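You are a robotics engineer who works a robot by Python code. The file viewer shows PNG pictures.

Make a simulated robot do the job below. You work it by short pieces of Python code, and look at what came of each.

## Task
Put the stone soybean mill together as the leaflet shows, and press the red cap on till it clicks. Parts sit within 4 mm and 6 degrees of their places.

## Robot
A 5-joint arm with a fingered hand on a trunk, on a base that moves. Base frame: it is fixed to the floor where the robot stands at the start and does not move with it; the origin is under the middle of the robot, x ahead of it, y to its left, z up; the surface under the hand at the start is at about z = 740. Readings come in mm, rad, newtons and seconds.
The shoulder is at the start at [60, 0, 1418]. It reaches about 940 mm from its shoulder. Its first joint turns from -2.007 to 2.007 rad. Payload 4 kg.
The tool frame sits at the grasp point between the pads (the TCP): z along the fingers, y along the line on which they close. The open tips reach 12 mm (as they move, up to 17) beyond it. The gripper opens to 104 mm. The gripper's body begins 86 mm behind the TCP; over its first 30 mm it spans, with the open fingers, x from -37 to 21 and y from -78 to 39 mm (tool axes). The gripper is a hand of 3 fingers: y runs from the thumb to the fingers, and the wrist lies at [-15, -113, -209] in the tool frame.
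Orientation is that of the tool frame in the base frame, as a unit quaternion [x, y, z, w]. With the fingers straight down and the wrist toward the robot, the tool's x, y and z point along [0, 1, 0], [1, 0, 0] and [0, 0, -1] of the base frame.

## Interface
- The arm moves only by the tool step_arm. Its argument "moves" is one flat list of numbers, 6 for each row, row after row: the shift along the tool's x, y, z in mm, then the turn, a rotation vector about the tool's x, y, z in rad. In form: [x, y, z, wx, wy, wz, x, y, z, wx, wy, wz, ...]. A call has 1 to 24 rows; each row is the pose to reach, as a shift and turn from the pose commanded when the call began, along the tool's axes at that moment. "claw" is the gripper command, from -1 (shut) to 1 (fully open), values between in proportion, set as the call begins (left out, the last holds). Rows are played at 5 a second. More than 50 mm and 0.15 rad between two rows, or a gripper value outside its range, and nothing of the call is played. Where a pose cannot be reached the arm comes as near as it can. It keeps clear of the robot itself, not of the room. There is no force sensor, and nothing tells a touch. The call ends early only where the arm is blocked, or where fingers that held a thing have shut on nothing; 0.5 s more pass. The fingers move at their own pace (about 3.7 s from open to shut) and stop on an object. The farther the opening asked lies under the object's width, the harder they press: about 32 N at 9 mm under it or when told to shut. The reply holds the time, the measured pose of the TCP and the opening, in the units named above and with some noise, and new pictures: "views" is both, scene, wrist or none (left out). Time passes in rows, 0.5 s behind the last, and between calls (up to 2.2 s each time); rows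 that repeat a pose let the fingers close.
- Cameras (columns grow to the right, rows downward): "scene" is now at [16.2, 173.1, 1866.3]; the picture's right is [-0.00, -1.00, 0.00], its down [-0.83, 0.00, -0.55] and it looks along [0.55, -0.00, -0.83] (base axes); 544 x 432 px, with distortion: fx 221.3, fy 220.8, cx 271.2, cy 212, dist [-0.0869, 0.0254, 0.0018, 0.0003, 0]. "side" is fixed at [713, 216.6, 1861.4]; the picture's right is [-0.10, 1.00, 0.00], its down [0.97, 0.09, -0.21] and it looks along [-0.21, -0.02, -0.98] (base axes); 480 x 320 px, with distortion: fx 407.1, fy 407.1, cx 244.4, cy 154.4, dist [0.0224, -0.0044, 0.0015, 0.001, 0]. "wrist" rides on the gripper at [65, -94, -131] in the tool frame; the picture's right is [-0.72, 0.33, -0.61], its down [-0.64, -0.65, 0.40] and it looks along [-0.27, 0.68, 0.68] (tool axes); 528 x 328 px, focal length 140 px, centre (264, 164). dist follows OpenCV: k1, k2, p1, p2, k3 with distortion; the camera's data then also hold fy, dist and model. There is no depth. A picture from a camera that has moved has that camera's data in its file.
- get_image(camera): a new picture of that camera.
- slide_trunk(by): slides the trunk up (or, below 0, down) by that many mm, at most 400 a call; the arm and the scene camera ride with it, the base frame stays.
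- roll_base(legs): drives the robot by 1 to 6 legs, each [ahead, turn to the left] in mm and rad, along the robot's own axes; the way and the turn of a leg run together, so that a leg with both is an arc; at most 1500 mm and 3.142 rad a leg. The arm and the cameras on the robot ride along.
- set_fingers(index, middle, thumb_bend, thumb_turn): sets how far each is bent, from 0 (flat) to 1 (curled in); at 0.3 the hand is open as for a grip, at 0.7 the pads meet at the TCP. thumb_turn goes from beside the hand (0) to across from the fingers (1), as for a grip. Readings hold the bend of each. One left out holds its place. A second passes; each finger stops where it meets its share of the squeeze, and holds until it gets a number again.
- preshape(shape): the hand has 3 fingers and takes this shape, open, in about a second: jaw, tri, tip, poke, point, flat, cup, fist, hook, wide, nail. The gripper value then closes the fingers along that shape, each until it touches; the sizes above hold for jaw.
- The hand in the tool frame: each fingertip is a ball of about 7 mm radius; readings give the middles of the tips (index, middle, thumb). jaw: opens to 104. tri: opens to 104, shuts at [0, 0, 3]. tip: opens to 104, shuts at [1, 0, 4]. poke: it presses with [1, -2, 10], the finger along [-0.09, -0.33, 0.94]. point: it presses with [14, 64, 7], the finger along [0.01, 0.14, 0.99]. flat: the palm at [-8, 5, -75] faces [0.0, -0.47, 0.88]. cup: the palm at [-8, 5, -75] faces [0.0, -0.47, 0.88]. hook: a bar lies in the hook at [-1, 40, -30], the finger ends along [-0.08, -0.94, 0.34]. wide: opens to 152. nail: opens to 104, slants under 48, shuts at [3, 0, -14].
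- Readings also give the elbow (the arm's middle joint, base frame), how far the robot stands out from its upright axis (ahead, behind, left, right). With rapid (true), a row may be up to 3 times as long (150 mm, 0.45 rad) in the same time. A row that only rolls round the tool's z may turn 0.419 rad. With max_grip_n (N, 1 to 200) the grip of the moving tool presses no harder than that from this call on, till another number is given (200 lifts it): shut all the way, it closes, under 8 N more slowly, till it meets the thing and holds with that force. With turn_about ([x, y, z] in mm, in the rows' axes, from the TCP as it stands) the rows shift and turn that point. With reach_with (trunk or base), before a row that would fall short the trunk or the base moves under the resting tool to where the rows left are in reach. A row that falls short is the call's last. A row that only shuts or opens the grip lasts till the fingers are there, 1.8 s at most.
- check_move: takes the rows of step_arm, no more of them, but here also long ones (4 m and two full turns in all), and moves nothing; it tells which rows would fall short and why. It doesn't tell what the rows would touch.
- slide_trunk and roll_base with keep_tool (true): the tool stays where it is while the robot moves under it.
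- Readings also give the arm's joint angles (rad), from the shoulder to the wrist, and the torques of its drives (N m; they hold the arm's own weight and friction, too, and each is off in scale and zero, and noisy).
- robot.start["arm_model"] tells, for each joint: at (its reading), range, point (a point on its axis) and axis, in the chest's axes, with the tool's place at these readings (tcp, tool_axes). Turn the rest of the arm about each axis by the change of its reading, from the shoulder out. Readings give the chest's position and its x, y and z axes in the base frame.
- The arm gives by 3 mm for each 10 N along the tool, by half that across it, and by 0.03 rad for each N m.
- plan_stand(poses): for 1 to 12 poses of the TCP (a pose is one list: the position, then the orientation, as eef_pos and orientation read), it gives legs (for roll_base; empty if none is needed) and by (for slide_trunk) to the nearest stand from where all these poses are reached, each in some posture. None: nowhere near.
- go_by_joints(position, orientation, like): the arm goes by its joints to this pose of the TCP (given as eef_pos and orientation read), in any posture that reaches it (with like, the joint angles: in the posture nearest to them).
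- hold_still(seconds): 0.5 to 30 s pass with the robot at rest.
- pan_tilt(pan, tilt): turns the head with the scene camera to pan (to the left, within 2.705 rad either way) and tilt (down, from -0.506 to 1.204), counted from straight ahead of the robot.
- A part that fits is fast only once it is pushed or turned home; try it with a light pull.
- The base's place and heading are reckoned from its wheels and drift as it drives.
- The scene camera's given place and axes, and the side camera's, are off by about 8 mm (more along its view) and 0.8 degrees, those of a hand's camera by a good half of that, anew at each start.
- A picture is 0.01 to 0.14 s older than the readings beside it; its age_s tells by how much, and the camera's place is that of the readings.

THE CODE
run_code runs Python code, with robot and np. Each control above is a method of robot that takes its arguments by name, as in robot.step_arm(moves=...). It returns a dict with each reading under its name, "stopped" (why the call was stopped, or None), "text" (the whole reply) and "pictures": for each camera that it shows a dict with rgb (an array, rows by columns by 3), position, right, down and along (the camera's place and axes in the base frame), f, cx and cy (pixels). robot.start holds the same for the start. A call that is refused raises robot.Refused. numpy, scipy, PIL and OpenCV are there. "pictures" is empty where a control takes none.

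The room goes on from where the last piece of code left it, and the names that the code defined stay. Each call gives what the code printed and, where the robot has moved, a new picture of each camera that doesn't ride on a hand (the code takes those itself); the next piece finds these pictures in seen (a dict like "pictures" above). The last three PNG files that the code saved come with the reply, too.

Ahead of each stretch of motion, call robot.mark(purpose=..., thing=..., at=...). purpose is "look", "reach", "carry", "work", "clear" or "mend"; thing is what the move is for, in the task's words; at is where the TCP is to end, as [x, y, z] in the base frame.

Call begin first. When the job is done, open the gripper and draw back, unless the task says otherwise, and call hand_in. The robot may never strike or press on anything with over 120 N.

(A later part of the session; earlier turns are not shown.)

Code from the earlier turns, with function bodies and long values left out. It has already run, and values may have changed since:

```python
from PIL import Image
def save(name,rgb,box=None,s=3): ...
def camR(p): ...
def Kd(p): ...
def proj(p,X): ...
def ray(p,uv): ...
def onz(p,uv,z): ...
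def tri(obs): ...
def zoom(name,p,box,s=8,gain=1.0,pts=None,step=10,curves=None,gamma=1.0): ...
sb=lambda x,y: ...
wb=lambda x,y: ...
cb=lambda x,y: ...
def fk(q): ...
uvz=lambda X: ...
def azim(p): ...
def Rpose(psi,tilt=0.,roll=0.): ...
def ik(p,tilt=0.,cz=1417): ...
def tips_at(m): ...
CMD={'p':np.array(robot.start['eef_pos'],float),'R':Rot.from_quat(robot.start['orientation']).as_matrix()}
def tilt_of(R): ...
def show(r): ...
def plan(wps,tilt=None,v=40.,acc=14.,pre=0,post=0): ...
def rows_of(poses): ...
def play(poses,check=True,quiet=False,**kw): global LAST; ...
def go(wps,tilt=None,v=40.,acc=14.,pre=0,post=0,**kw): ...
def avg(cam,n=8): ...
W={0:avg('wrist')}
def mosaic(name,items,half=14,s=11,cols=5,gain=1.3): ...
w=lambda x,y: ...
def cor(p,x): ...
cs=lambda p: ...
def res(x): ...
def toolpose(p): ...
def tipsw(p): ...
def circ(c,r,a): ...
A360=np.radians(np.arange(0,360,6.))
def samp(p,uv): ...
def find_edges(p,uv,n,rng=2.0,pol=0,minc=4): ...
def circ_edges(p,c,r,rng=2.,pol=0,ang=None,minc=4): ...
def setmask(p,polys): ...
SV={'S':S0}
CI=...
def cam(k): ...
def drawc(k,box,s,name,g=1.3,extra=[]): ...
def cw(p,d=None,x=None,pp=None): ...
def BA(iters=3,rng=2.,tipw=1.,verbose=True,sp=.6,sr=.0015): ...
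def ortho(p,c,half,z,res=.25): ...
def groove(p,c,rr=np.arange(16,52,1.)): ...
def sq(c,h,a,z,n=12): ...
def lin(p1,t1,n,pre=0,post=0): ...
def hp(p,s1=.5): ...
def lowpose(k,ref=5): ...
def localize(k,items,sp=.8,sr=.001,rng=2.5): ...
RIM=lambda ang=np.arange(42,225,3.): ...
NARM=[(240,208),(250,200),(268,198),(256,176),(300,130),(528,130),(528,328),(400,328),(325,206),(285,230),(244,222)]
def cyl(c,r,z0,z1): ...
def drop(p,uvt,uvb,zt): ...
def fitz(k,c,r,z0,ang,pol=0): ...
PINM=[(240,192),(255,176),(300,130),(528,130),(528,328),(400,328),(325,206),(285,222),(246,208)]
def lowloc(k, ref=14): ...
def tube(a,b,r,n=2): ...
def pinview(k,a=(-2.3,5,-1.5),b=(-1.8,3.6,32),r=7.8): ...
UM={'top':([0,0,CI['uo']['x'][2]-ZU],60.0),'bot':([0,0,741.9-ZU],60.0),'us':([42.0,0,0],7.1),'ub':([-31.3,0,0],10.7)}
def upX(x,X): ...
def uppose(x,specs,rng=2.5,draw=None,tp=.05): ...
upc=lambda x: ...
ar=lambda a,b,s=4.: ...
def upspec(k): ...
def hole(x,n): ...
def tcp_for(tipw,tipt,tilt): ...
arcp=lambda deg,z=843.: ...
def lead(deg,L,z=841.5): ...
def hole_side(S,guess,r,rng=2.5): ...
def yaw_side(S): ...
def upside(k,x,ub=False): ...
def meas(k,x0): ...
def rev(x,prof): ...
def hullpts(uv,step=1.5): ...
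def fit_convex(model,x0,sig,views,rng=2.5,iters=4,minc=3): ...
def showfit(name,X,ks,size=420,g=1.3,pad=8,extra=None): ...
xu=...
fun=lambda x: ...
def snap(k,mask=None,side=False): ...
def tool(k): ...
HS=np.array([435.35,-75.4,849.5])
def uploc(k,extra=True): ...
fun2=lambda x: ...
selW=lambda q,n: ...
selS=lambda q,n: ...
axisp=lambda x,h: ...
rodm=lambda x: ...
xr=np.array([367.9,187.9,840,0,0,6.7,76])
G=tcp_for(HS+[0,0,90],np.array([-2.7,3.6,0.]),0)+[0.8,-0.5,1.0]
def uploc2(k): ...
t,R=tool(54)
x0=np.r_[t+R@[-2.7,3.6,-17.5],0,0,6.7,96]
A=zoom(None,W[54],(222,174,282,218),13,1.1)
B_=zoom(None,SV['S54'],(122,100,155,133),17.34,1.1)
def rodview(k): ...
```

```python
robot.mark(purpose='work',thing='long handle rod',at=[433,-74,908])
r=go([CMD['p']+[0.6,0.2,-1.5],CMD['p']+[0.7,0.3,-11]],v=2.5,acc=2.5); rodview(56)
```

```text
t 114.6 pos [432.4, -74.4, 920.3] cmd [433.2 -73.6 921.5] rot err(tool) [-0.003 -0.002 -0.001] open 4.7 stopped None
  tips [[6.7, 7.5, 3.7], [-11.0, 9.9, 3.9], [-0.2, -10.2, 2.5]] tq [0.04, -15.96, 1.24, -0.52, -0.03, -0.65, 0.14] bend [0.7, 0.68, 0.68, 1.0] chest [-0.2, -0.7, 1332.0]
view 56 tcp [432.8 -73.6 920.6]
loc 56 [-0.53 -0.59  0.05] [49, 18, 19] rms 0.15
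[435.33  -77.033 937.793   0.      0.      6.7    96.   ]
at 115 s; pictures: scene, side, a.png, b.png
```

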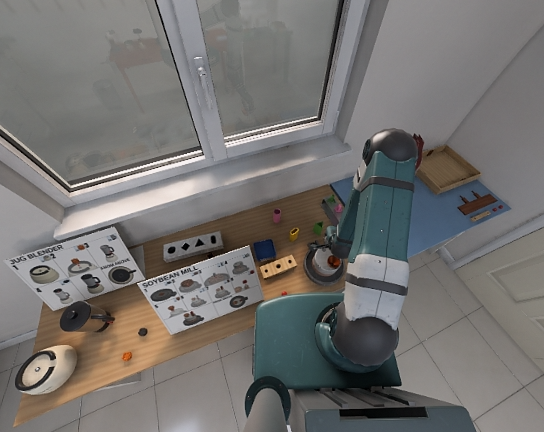

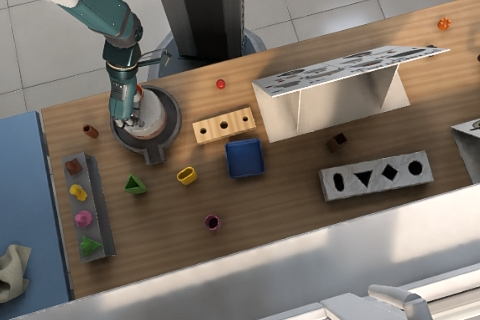

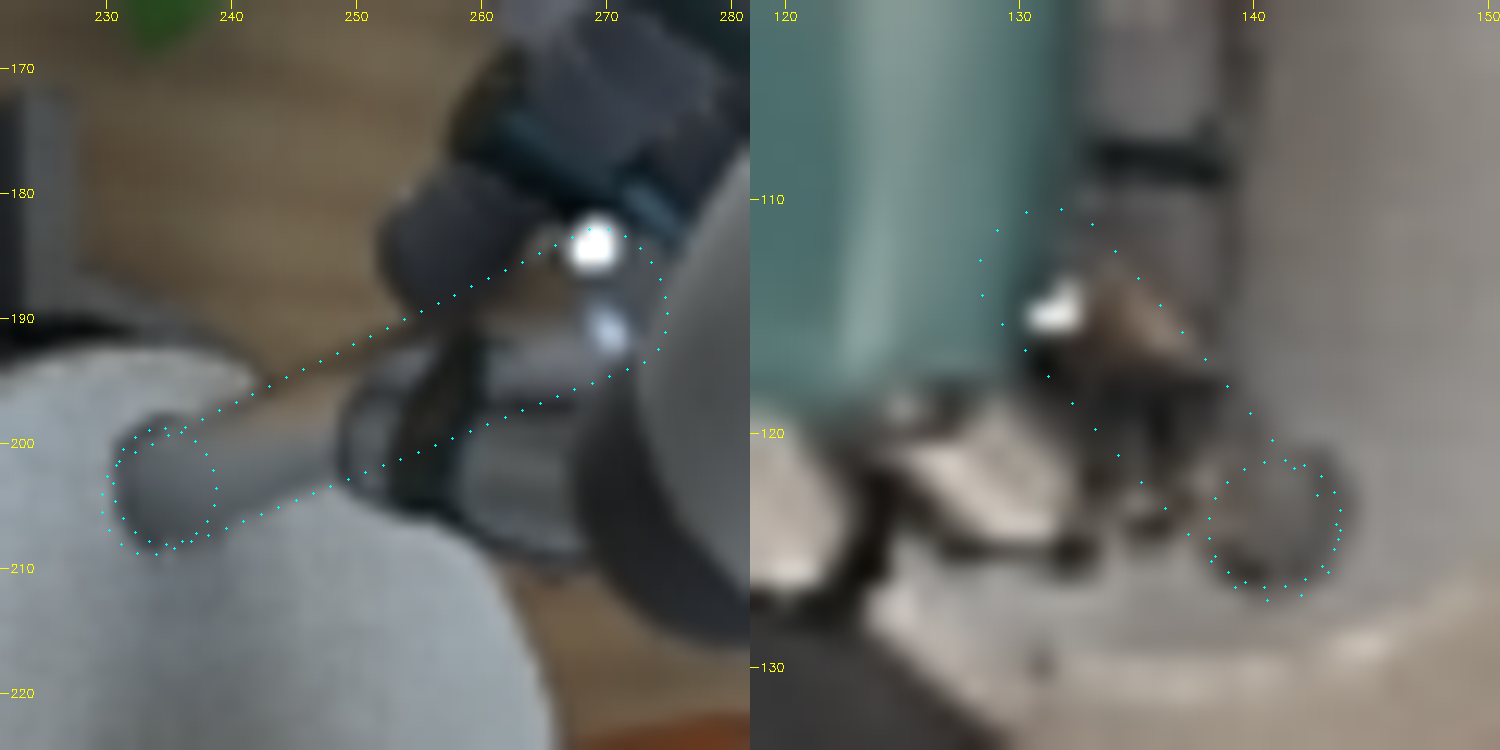

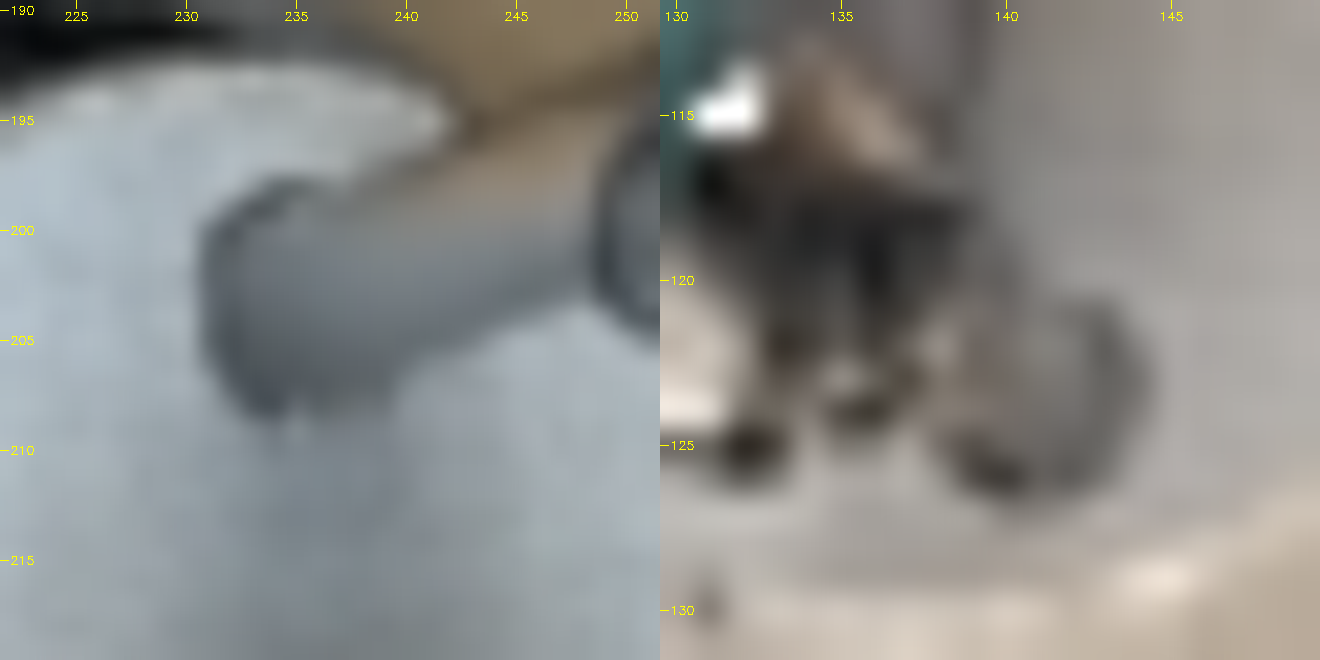

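```python
r=go([CMD['p']+[0,0.6,-15]],v=3.5,acc=3); rodview(57)
print('sleeve',tri([(cam('S'),sb(185,352)),(cam(15),(373.8,298.8))]))
```

```text
t 116.1 pos [432.9, -73.1, 905.7] cmd [433.2 -73.  906.5] rot err(tool) [-0.003 -0.002 -0.003] open 5.0 stopped None
  tips [[6.7, 7.5, 3.7], [-11.0, 9.9, 3.9], [-0.2, -10.2, 2.5]] tq [0.61, -16.13, 1.36, -0.36, -0.08, -0.7, 0.07] bend [0.7, 0.68, 0.68, 1.0] chest [-0.2, -0.6, 1332.0]
view 57 tcp [432.7 -72.5 906.1]
loc 57 [ 1.36 -0.55  0.22] [49, 18, 17] rms 0.14
[436.409 -76.065 923.698   0.      0.      6.7    96.   ]
sleeve (array([ 447.661, -234.695,  798.828]), [array([0.3, 0.6]), array([0.8, 1.3])])
at 116 s; pictures: scene, side, a.png, b.png
```

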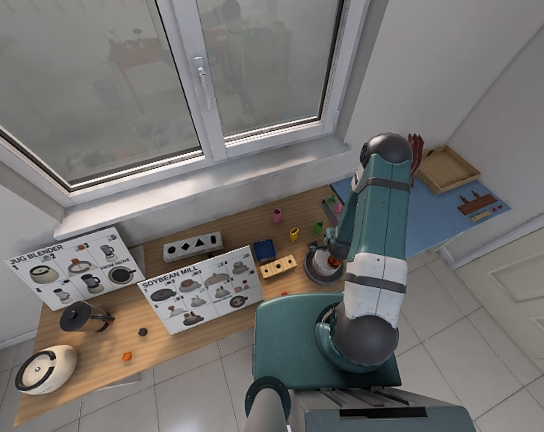

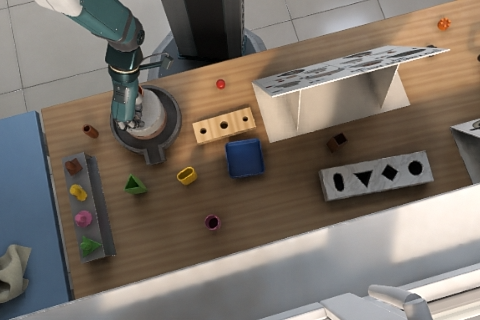

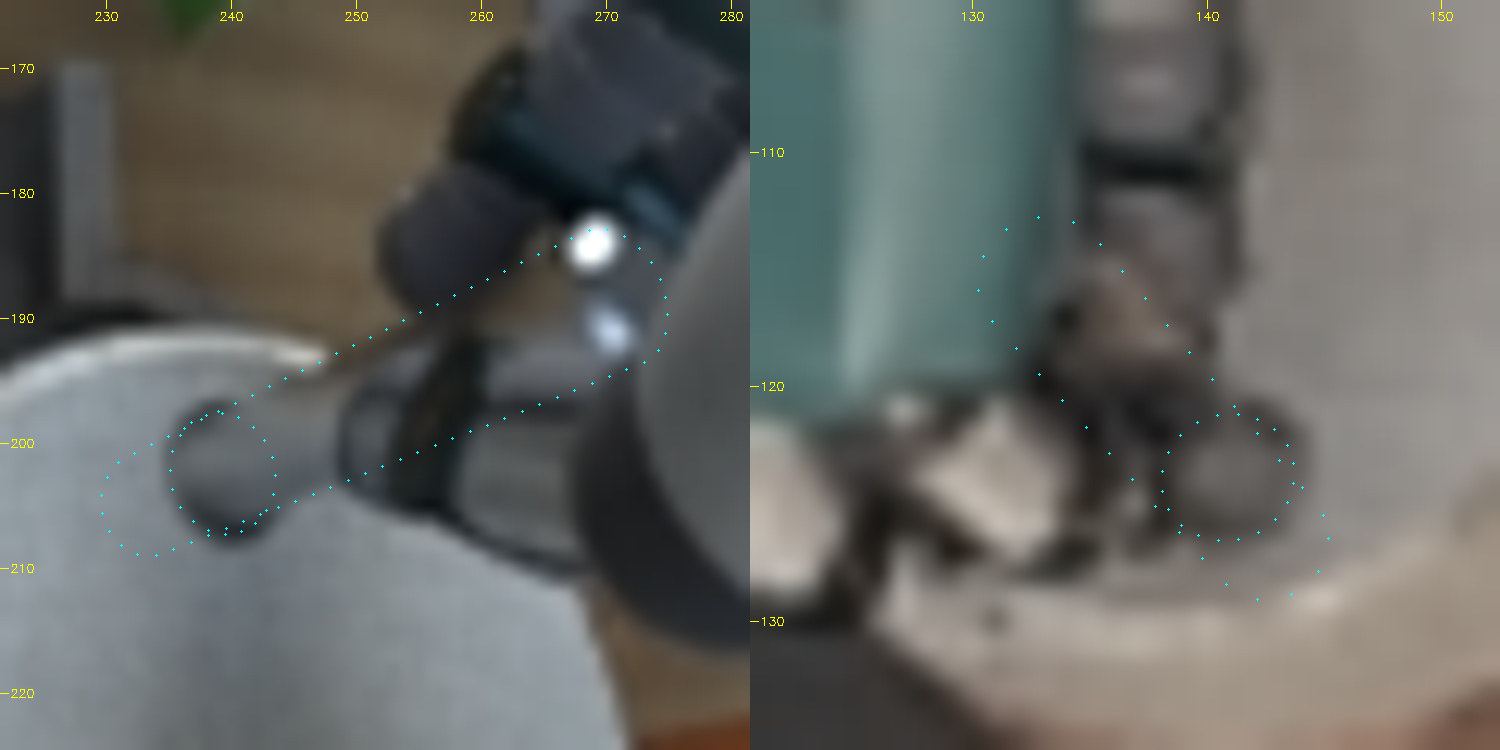

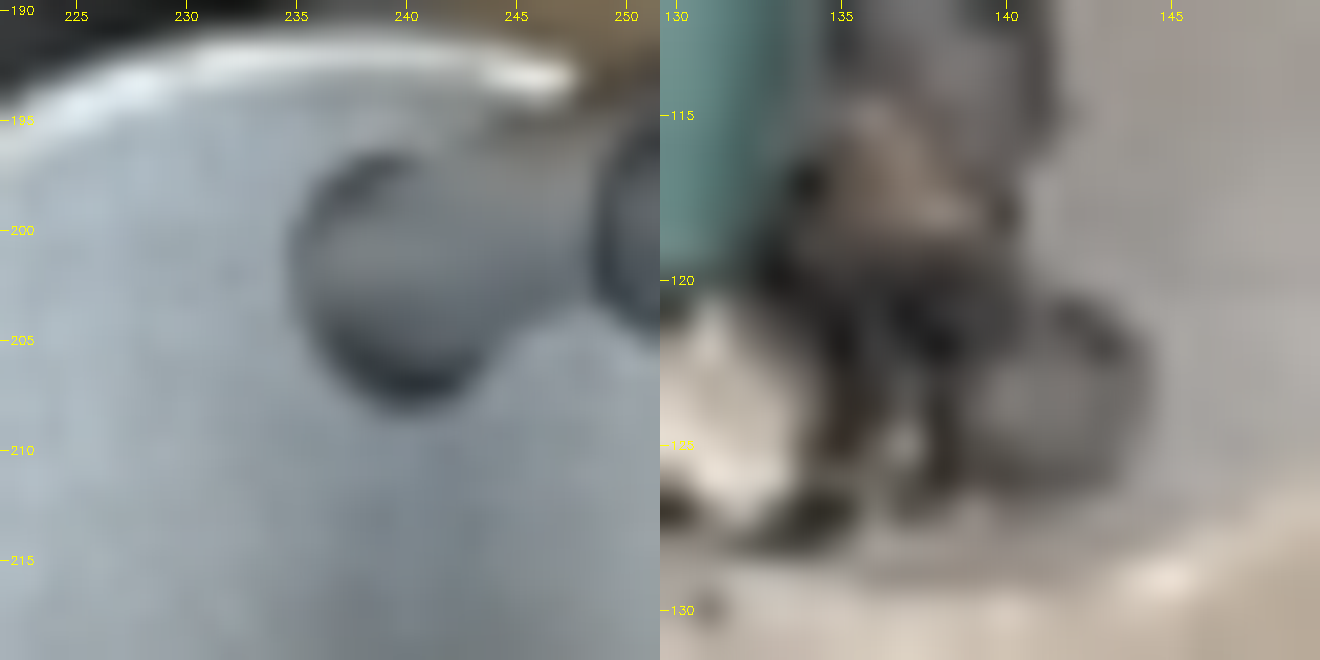

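```python
r=go([CMD['p']+[-0.7,0,-7]],v=2.5,acc=2.5); rodview(58)
```

```text
t 117.1 pos [432.2, -74.3, 900.5] cmd [432.5 -73.  899.5] rot err(tool) [-0.003 -0.002 -0.003] open 4.9 stopped None
  tips [[6.7, 7.5, 3.7], [-10.7, 9.4, 3.9], [-0.2, -10.2, 2.5]] tq [0.61, -14.46, 1.32, -0.31, -0.06, -0.31, 0.04] bend [0.7, 0.68, 0.68, 1.0] chest [-0.4, -0.6, 1332.1]
view 58 tcp [431.9 -73.5 901.3]
loc 58 [ 0.55  0.11 -0.78] [49, 18, 16] rms 0.15
[434.545 -76.219 918.254   0.      0.      6.7    96.   ]
at 117 s; pictures: scene, side, a.png, b.png
```

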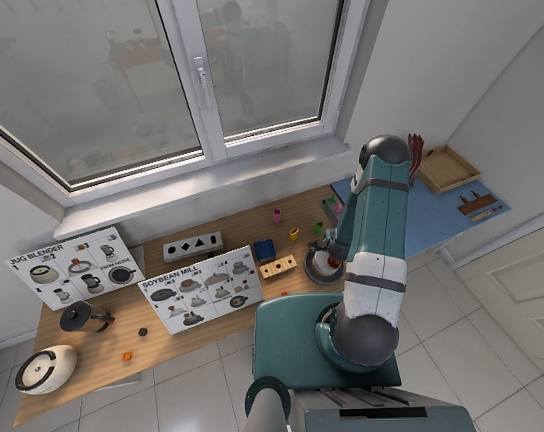

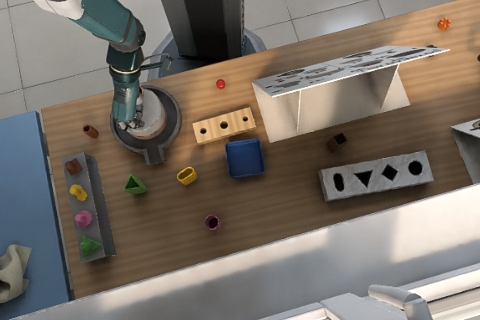

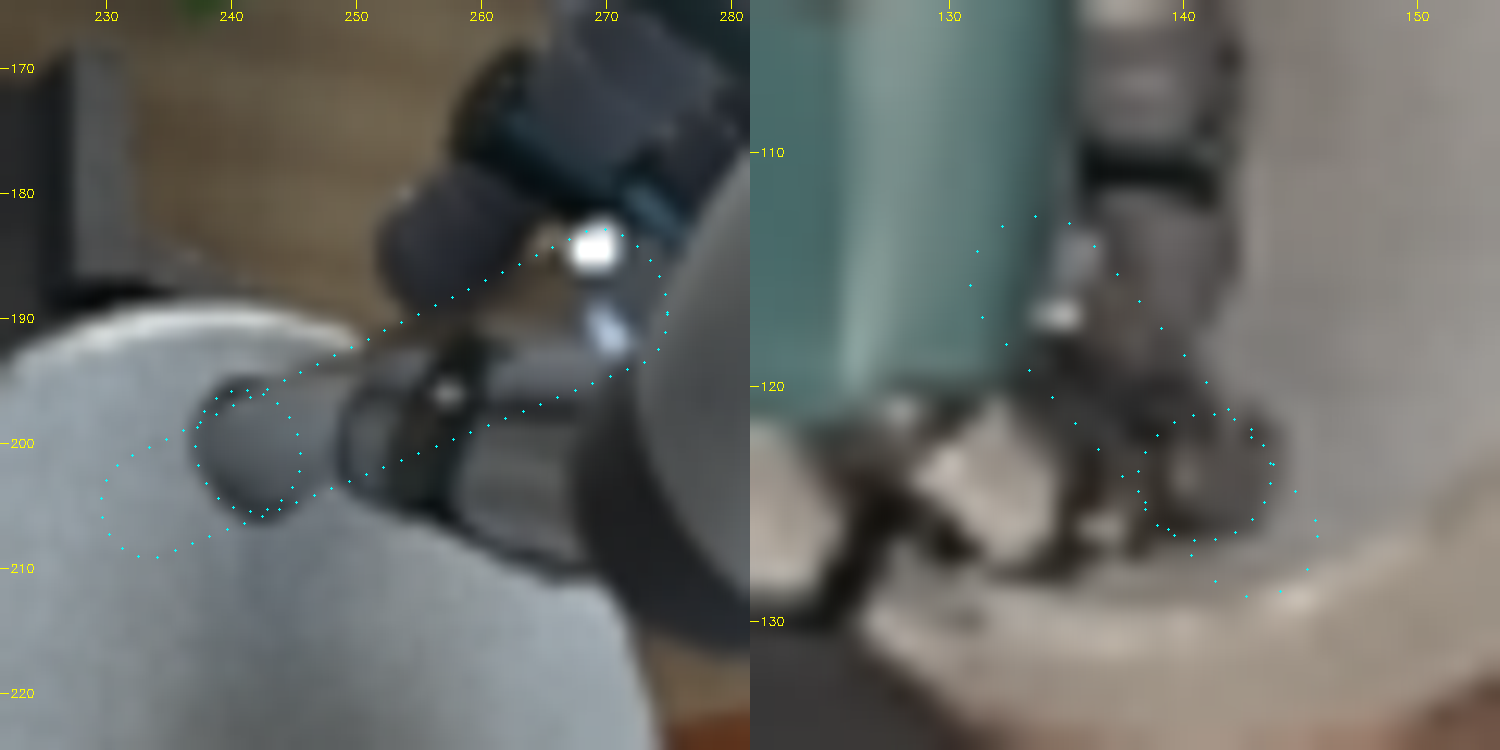

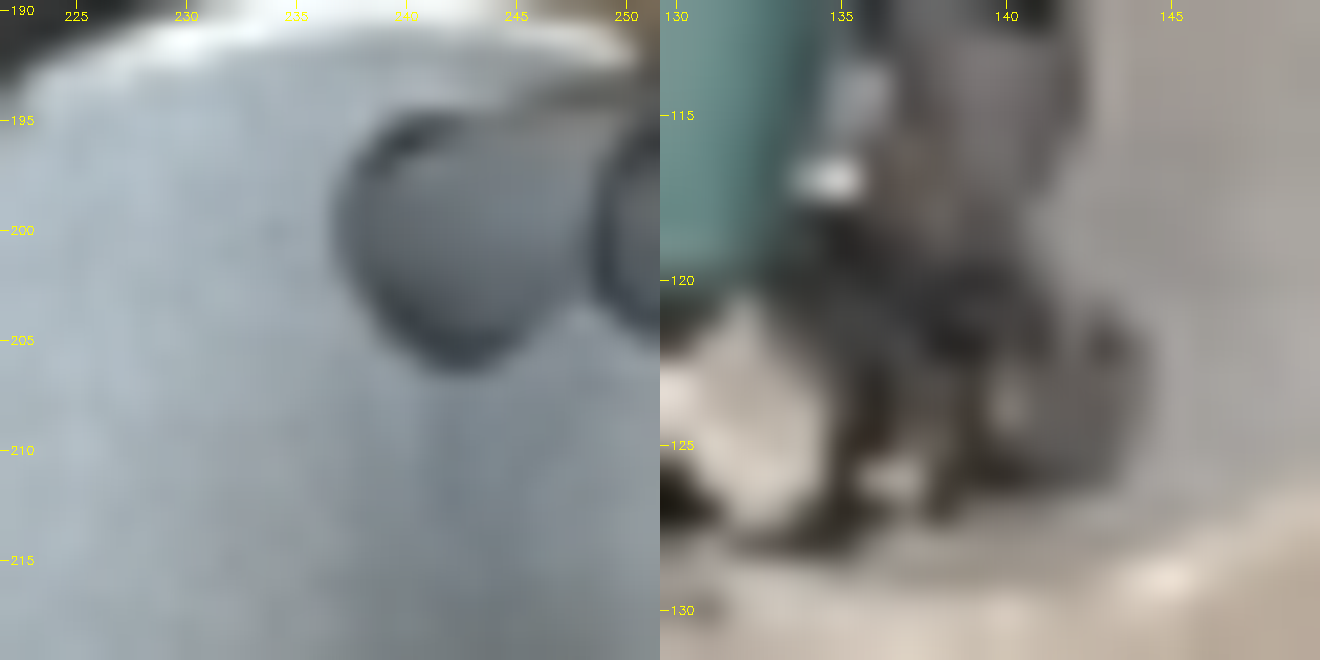

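```python
r=go([CMD['p']+[0,0,-2.5]],v=2,acc=2)
robot.mark(purpose='clear',thing='long handle rod',at=[433,-73,950])
r=go([CMD['p']+[1,0,50]],v=16,acc=6,pre=4,claw=-0.2); snap(59,[NARM],side=True); uploc2(59)
zoom('a.png',W[59],(170,130,370,300),6,1.3)
zoom('b.png',SV['S53'],(50,105,120,185),11,1.5)
zoom('c.png',W[15],(320,225,390,320),9,1.5)
```

```text
t 117.7 pos [432.7, -74.1, 900.7] cmd [432.5 -73.  897. ] rot err(tool) [-0.003 -0.002 -0.003] open 5.7 stopped None
  tips [[6.7, 7.5, 3.7], [-10.7, 9.4, 3.9], [-0.2, -10.2, 2.5]] tq [0.37, -13.96, 1.08, 0.74, -0.11, 0.36, -0.02] bend [0.7, 0.68, 0.68, 1.0] chest [-0.8, -0.5, 1332.2]
t 121.1 pos [433.4, -73.0, 944.4] cmd [433.5 -73.  947. ] rot err(tool) [-0.003  0.    -0.002] open 41.2 stopped None
  tips [[6.4, 27.8, 4.0], [-10.7, 28.0, 4.3], [-0.4, -28.9, 2.8]] tq [0.0, -15.79, 1.3, -1.01, -0.04, -0.53, 0.11] bend [0.54, 0.54, 0.53, 1.0] chest [-0.3, -0.6, 1332.0]
view 59 tcp [433.4 -72.8 945.5]
loc 59 [ 0.21  0.42 -0.64] [49, 18, 15] rms 0.16
at 121 s; pictures: scene, side, a.png, b.png, c.png
```

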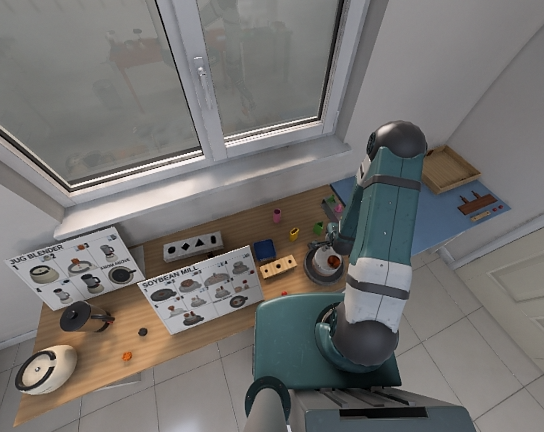

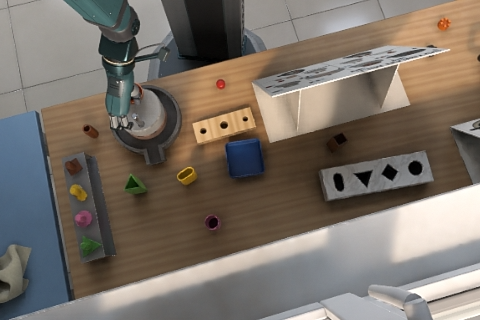

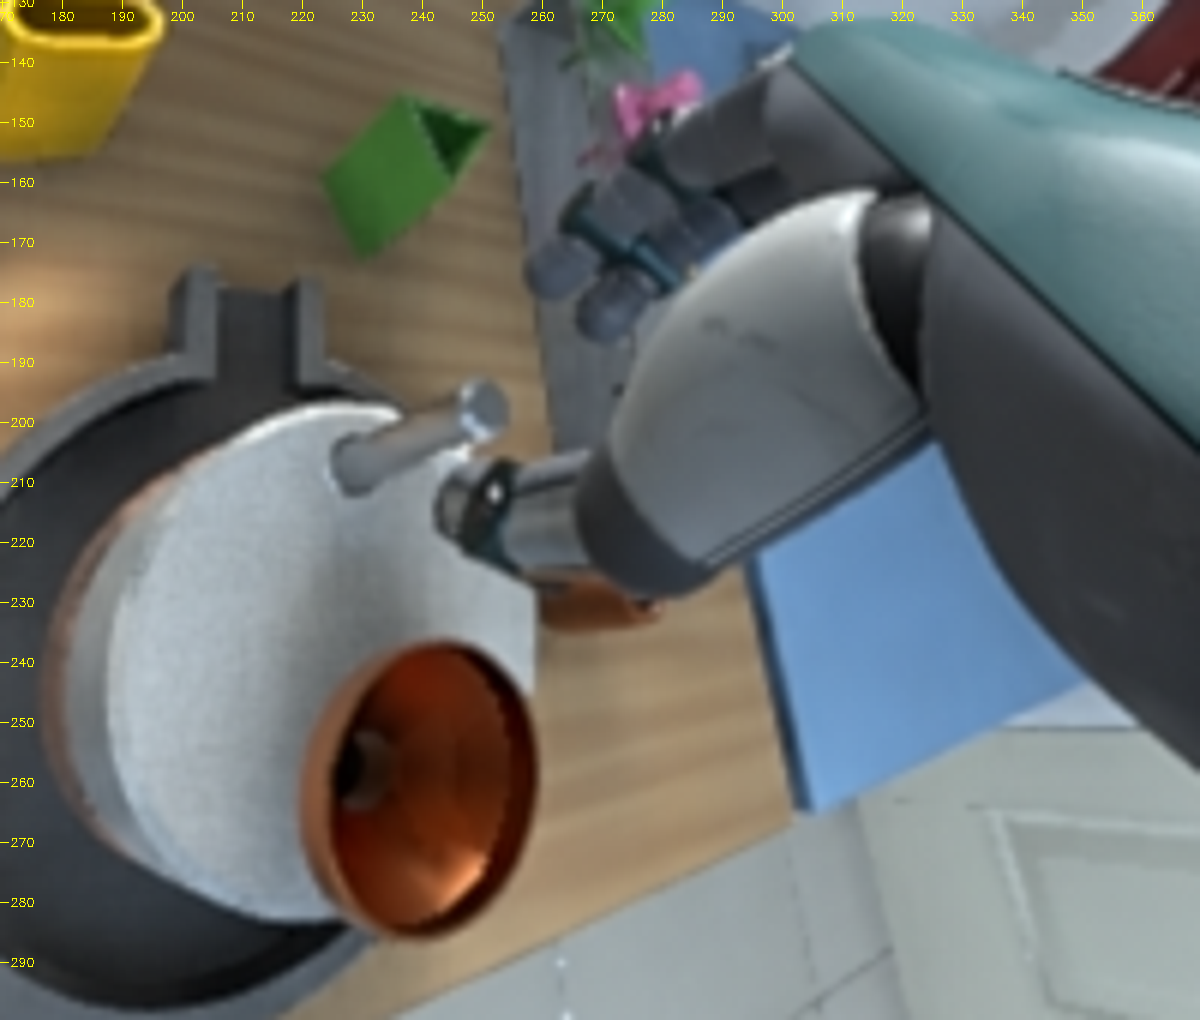

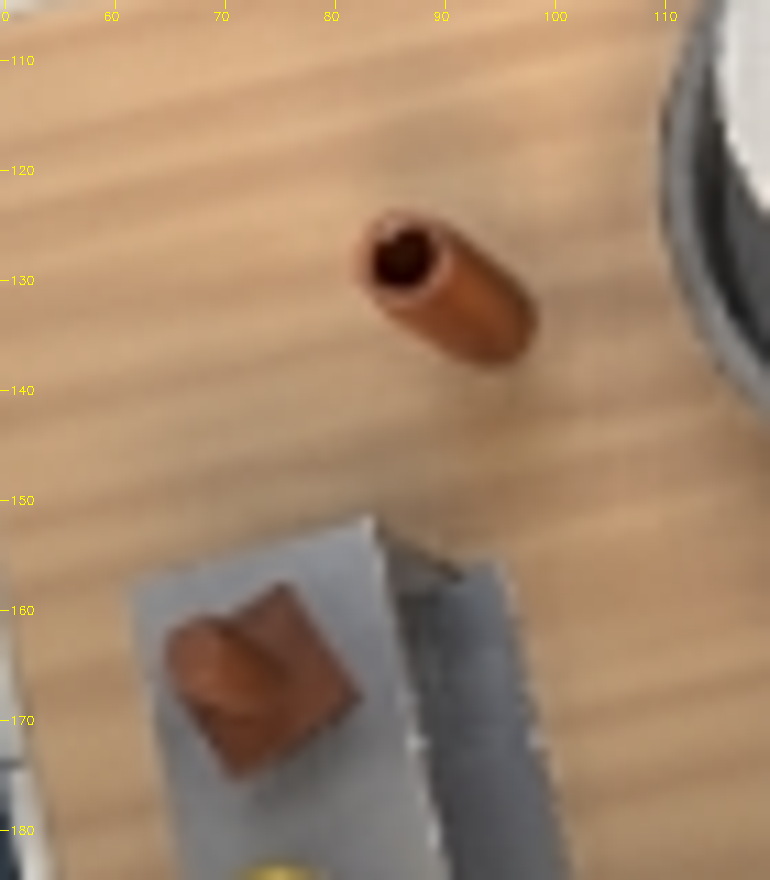

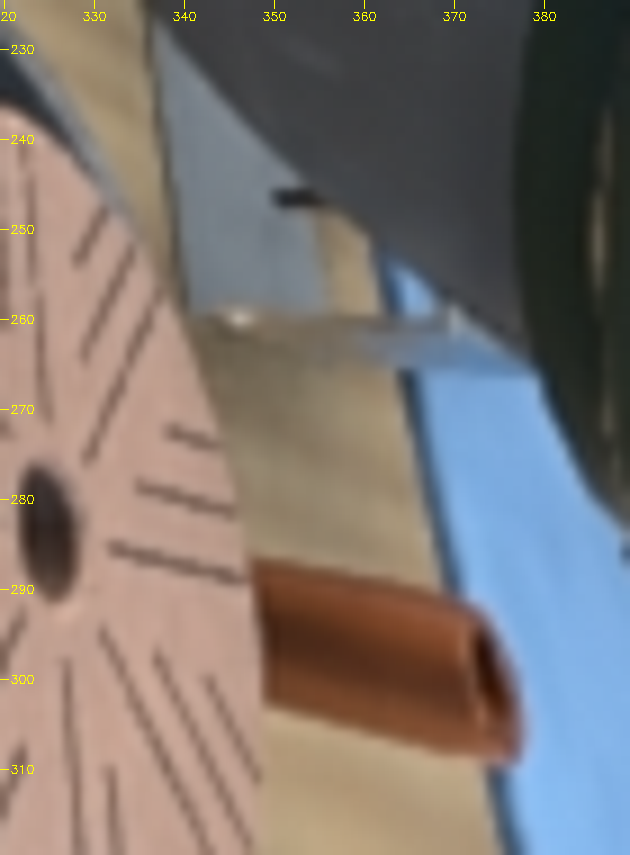

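```python
robot.mark(purpose='reach',thing='wooden handle sleeve',at=[446,-231,793])
slv=lambda x:rev(x,[(x[5]-1,0),(x[5],-1),(x[5],-x[6]+1),(x[5]-1,-x[6])])
xs=fit_convex(slv,[447.7,-234.7,799,0,0,11.5,60],[3,3,2,.001,.001,1,2],[('S53',(0,.7,.7),None)])
G=tcp_for(np.r_[xs[:2],792.],np.array([-2.0,3.3,0.]),0)+[0.8,-0.5,1.0]
r=go([(441,-170,935),(446,-226,880),G+[0,0,40]],v=32,acc=10); snap(60,[NARM],side=True)
showfit('a.png',slv(xs),[60,'S53'],size=600,pad=14)
zoom('b.png',W[60],(0,0,528,328),2.8,1.2,step=20)
zoom('c.png',SV['S60'],(105,75,175,145),12,1.2)
```

```text
fit [ 449.489 -230.768  798.284   -0.      -0.      12.439   48.962] [('S53', 30)] [(-0.0, 0.23)] sd [0.71 1.13 2.15 0.   0.   0.32 2.56]
t 123.6 pos [448.7, -228.7, 831.1] cmd [ 448.6 -227.8  833. ] rot err(tool) [ 0.005 -0.002 -0.001] open 41.2 stopped None
  tips [[6.4, 27.8, 4.0], [-10.7, 28.0, 4.3], [-0.4, -28.9, 2.8]] tq [0.77, -18.68, 1.26, -1.11, -0.06, -0.67, 0.03] bend [0.54, 0.54, 0.53, 1.0] chest [-0.2, -0.7, 1332.0]
view 60 tcp [ 448.5 -227.6  831.8]
at 124 s; pictures: scene, side, a.png, b.png, c.png
```

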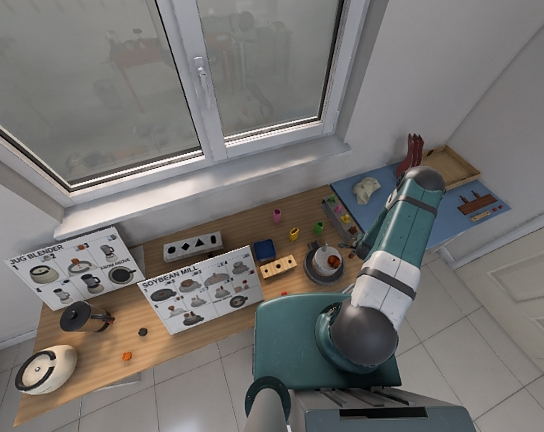

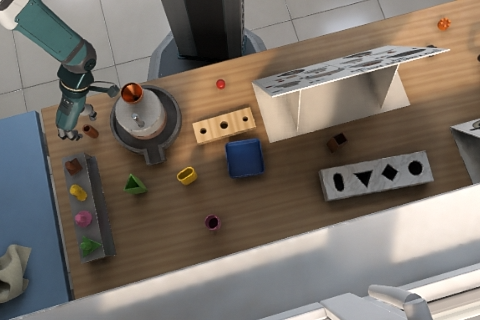

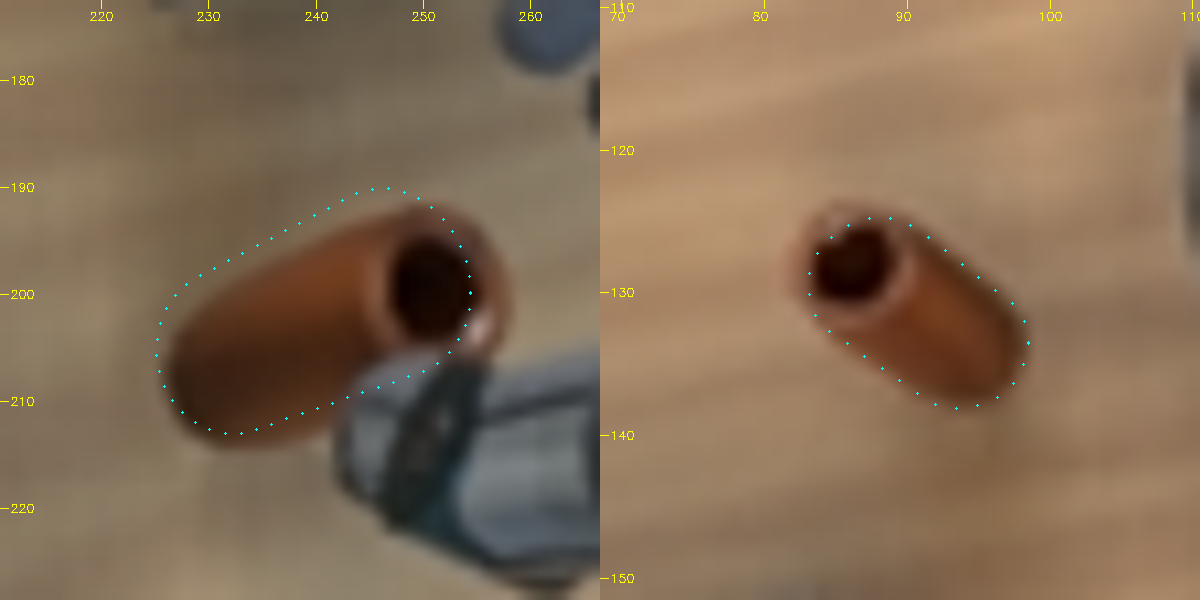

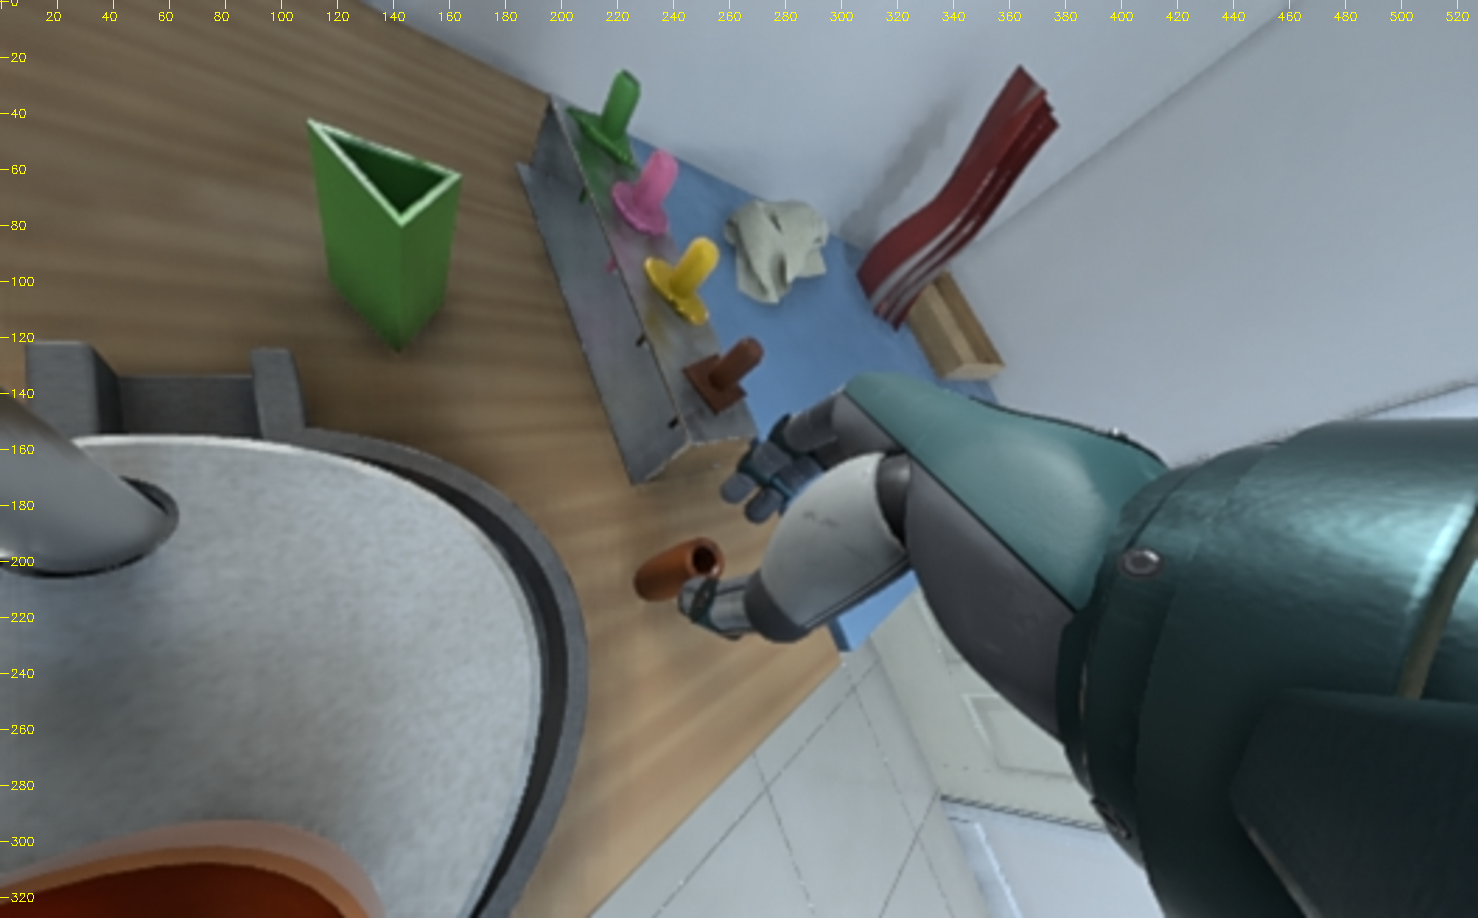

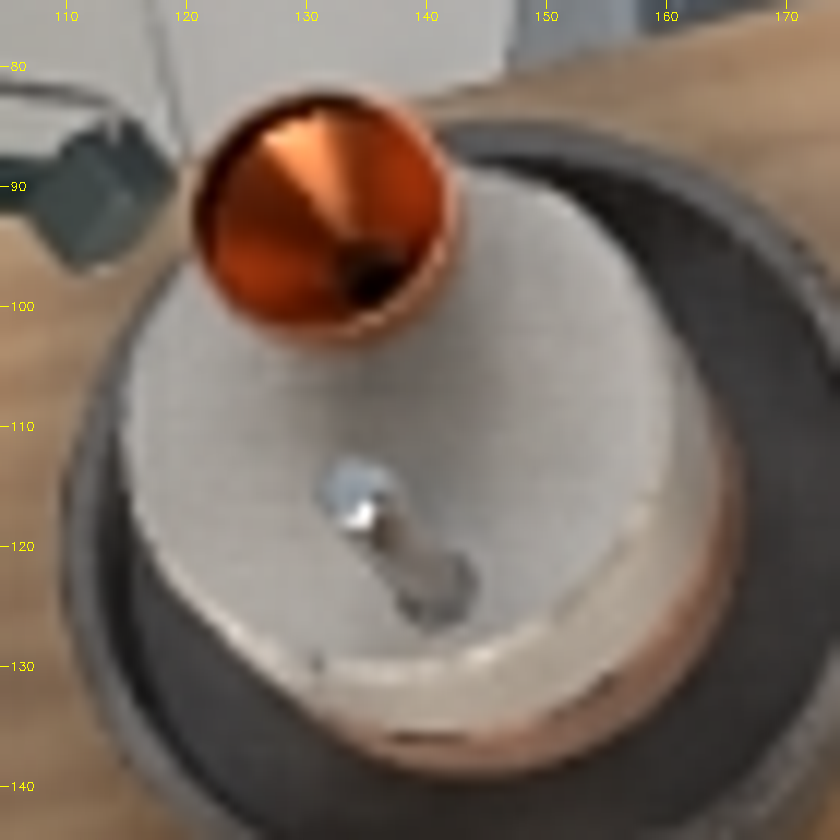

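```python
localize(60,[(CI['rim']['x'],1,ar(-100,0,3.)),(np.r_[xu[:2],xu[2]+UM['top'][0][2],60],-1,ar(-110,10))],sp=1.2)
T=tri([(cam(60),(251.1,199.5)),(cam('S53'),(86.1,128.0))]); print(T)
slv=lambda x:rev(x,[(x[5]-.5,0),(x[5],-1),(x[5]+x[7]*.75,-x[6]/4),(x[5]+x[7],-x[6]/2),(x[5]+x[7]*.75,-x[6]*.75),(x[5],-x[6]+1),(x[5]-.5,-x[6])])
xs=fit_convex(slv,np.r_[T[0],0,0,11,60,1],[1,1,1.5,.001,.001,1,2,1],[(60,(-.5,1,0),None),('S53',(-.5,1,0),None)],rng=1.5,minc=2)
showfit('a.png',slv(xs),[60,'S53'],size=600,pad=8)
t,R=tool(60); print('in tool',R.T@(xs[:3]-t))
RT=tri([(cam(59),(250.7,198.0)),(cam('S60'),(134.2,115.3))]); print('rod top',RT)
```

```text
loc 60 [ 0.35  0.57 -0.73] [34, 30] rms 0.2
(array([ 447.344, -234.502,  799.231]), [array([0.3, 0.1]), array([0.1, 0.1])])
fit [ 447.315 -234.351  799.893   -0.       0.      11.655   61.019    1.572] [(60, 40), ('S53', 28)] [(-0.02, 0.11), (0.17, 0.5)] sd [0.16 0.34 0.72 0.   0.   0.29 1.27 0.34]
in tool [-7.454  3.854 31.253]
rod top (array([434.648, -75.053, 919.627]), [array([-0.5, -0.3]), array([-0.3, -0.2])])
at 124 s; pictures: a.png
```

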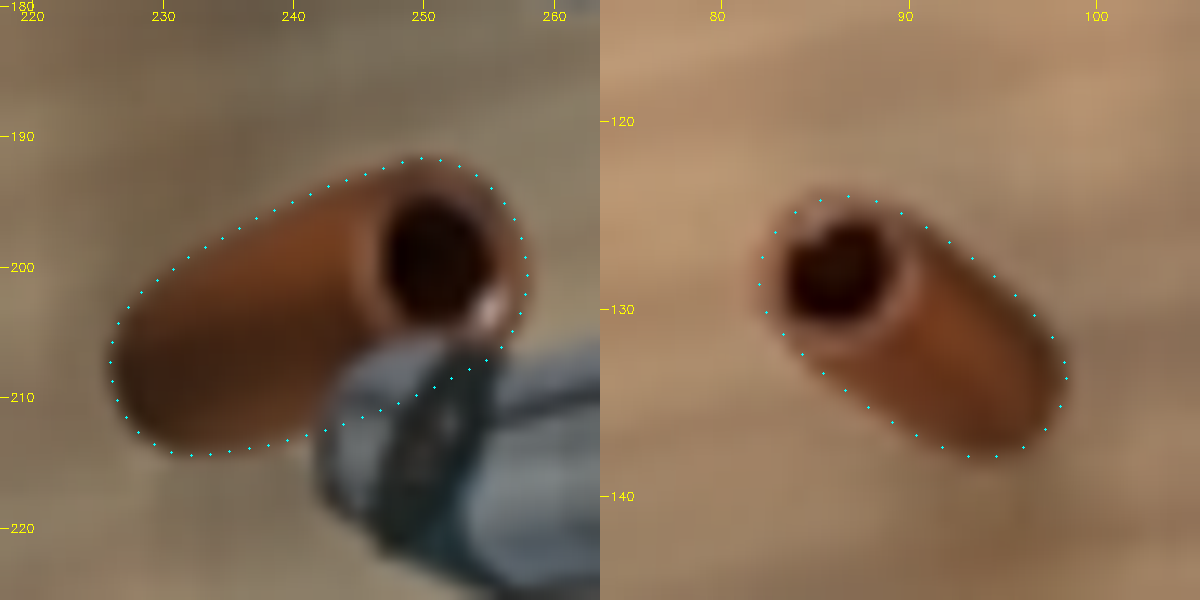

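```python
p1=CMD['p']+CMD['R']@[-5.3,1.0,0]
r=go([p1+[0,0,-16],p1+[0,0,-42]],v=12,acc=5); snap(61,[NARM])
showfit('a.png',slv(xs),[61],size=500,pad=12)
t,R=tool(61); print('in tool',R.T@(xs[:3]-t))
r=play(lin(CMD['p'],None,1),claw=-1,max_grip_n=10); snap(62,[PINM],side=True)
showfit('b.png',slv(xs),[62,'S62'],size=600,pad=12)
```

```text
t 125.1 pos [445.1, -233.8, 788.7] cmd [ 446.6 -232.8  791. ] rot err(tool) [ 0.006 -0.003 -0.004] open 41.2 stopped None
  tips [[6.4, 27.8, 4.0], [-10.7, 28.0, 4.3], [-0.4, -28.9, 2.8]] tq [0.25, -18.68, 1.2, -0.96, -0.02, -0.71, 0.16] bend [0.54, 0.54, 0.53, 1.0] chest [-0.2, -0.8, 1332.0]
view 61 tcp [ 445.3 -233.6  789.8]
in tool [  0.436   2.031 -10.14 ]
t 126.8 pos [444.7, -233.6, 788.7] cmd [ 446.6 -232.8  791. ] rot err(tool) [ 0.006 -0.003 -0.004] open 18.8 stopped None
  tips [[6.3, 13.4, 4.5], [-10.7, 14.7, 4.4], [-0.2, -20.3, 2.1]] tq [0.19, -18.68, 1.43, -1.21, -0.12, -0.61, 0.08] bend [0.66, 0.64, 0.6, 1.0] chest [-0.2, -0.7, 1332.0]
view 62 tcp [ 444.9 -233.4  789.8]
at 127 s; pictures: scene, side, a.png, b.png
```

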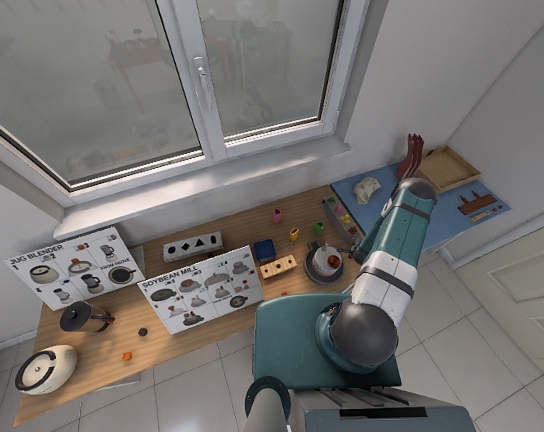

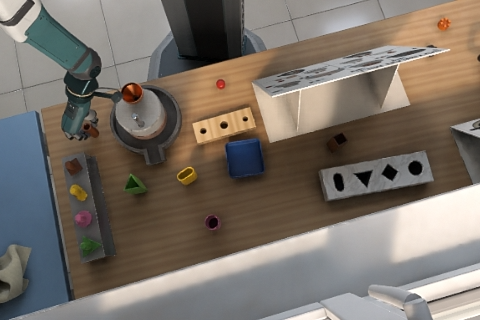

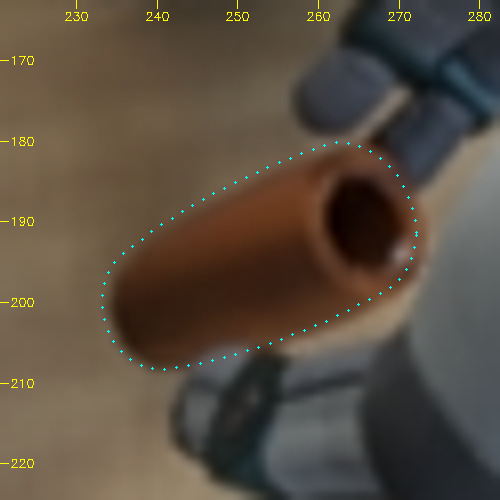

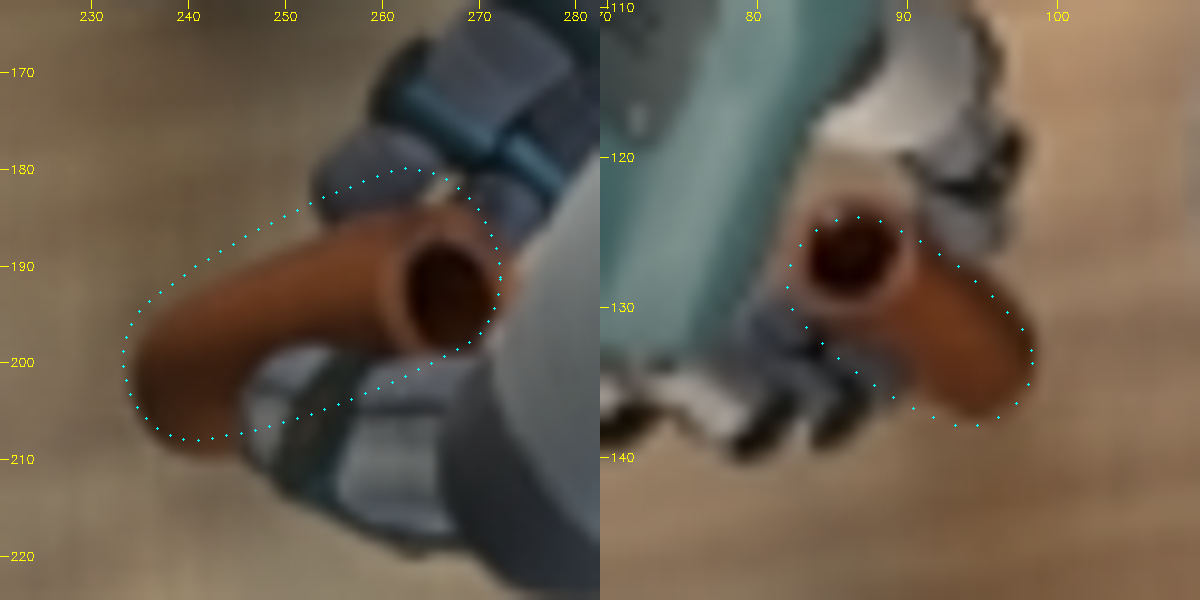

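```python
robot.mark(purpose='carry',thing='wooden handle sleeve',at=[435,-73,902])
RTP=np.array([434.9,-75.3,919.3])
G=tcp_for(RTP+[0,0,61],np.array([-1.5,1.0,0.]),0)+[0.6,0,1.2]
r=go([(447,-228,880),(443,-175,975),(437,-100,992),G],v=32,acc=8); 
SM=[[(244,205),(250,196),(270,196),(276,184),(266,182),(252,186),(250,176),(300,130),(528,130),(528,328),(400,328),(325,206),(285,230),(246,216)]]
snap(63,SM,side=True); uploc2(63)
t,R=tool(63); x0=np.r_[t+R@[-2,-1.5,-10],0,-0.04,xs[5:]]
showfit('a.png',slv(x0),[63,'S63'],size=700,pad=14,extra=circ(RTP,6.6,A360[::3]))
```

```text
t 130.0 pos [434.7, -75.1, 979.5] cmd [434.9 -73.6 981.5] rot err(tool) [ 0.006 -0.001  0.004] open 17.7 stopped None
  tips [[5.4, 11.8, 4.6], [-11.3, 13.2, 3.7], [1.0, -19.5, 3.0]] tq [-0.18, -15.17, 1.26, -1.4, -0.02, -0.66, 0.15] bend [0.66, 0.65, 0.6, 1.0] chest [-0.2, -0.5, 1332.0]
view 63 tcp [434.1 -74.5 980.1]
loc 63 [ 2.1  -0.83  1.03] [49, 18, 23] rms 0.21
at 130 s; pictures: scene, side, a.png
```

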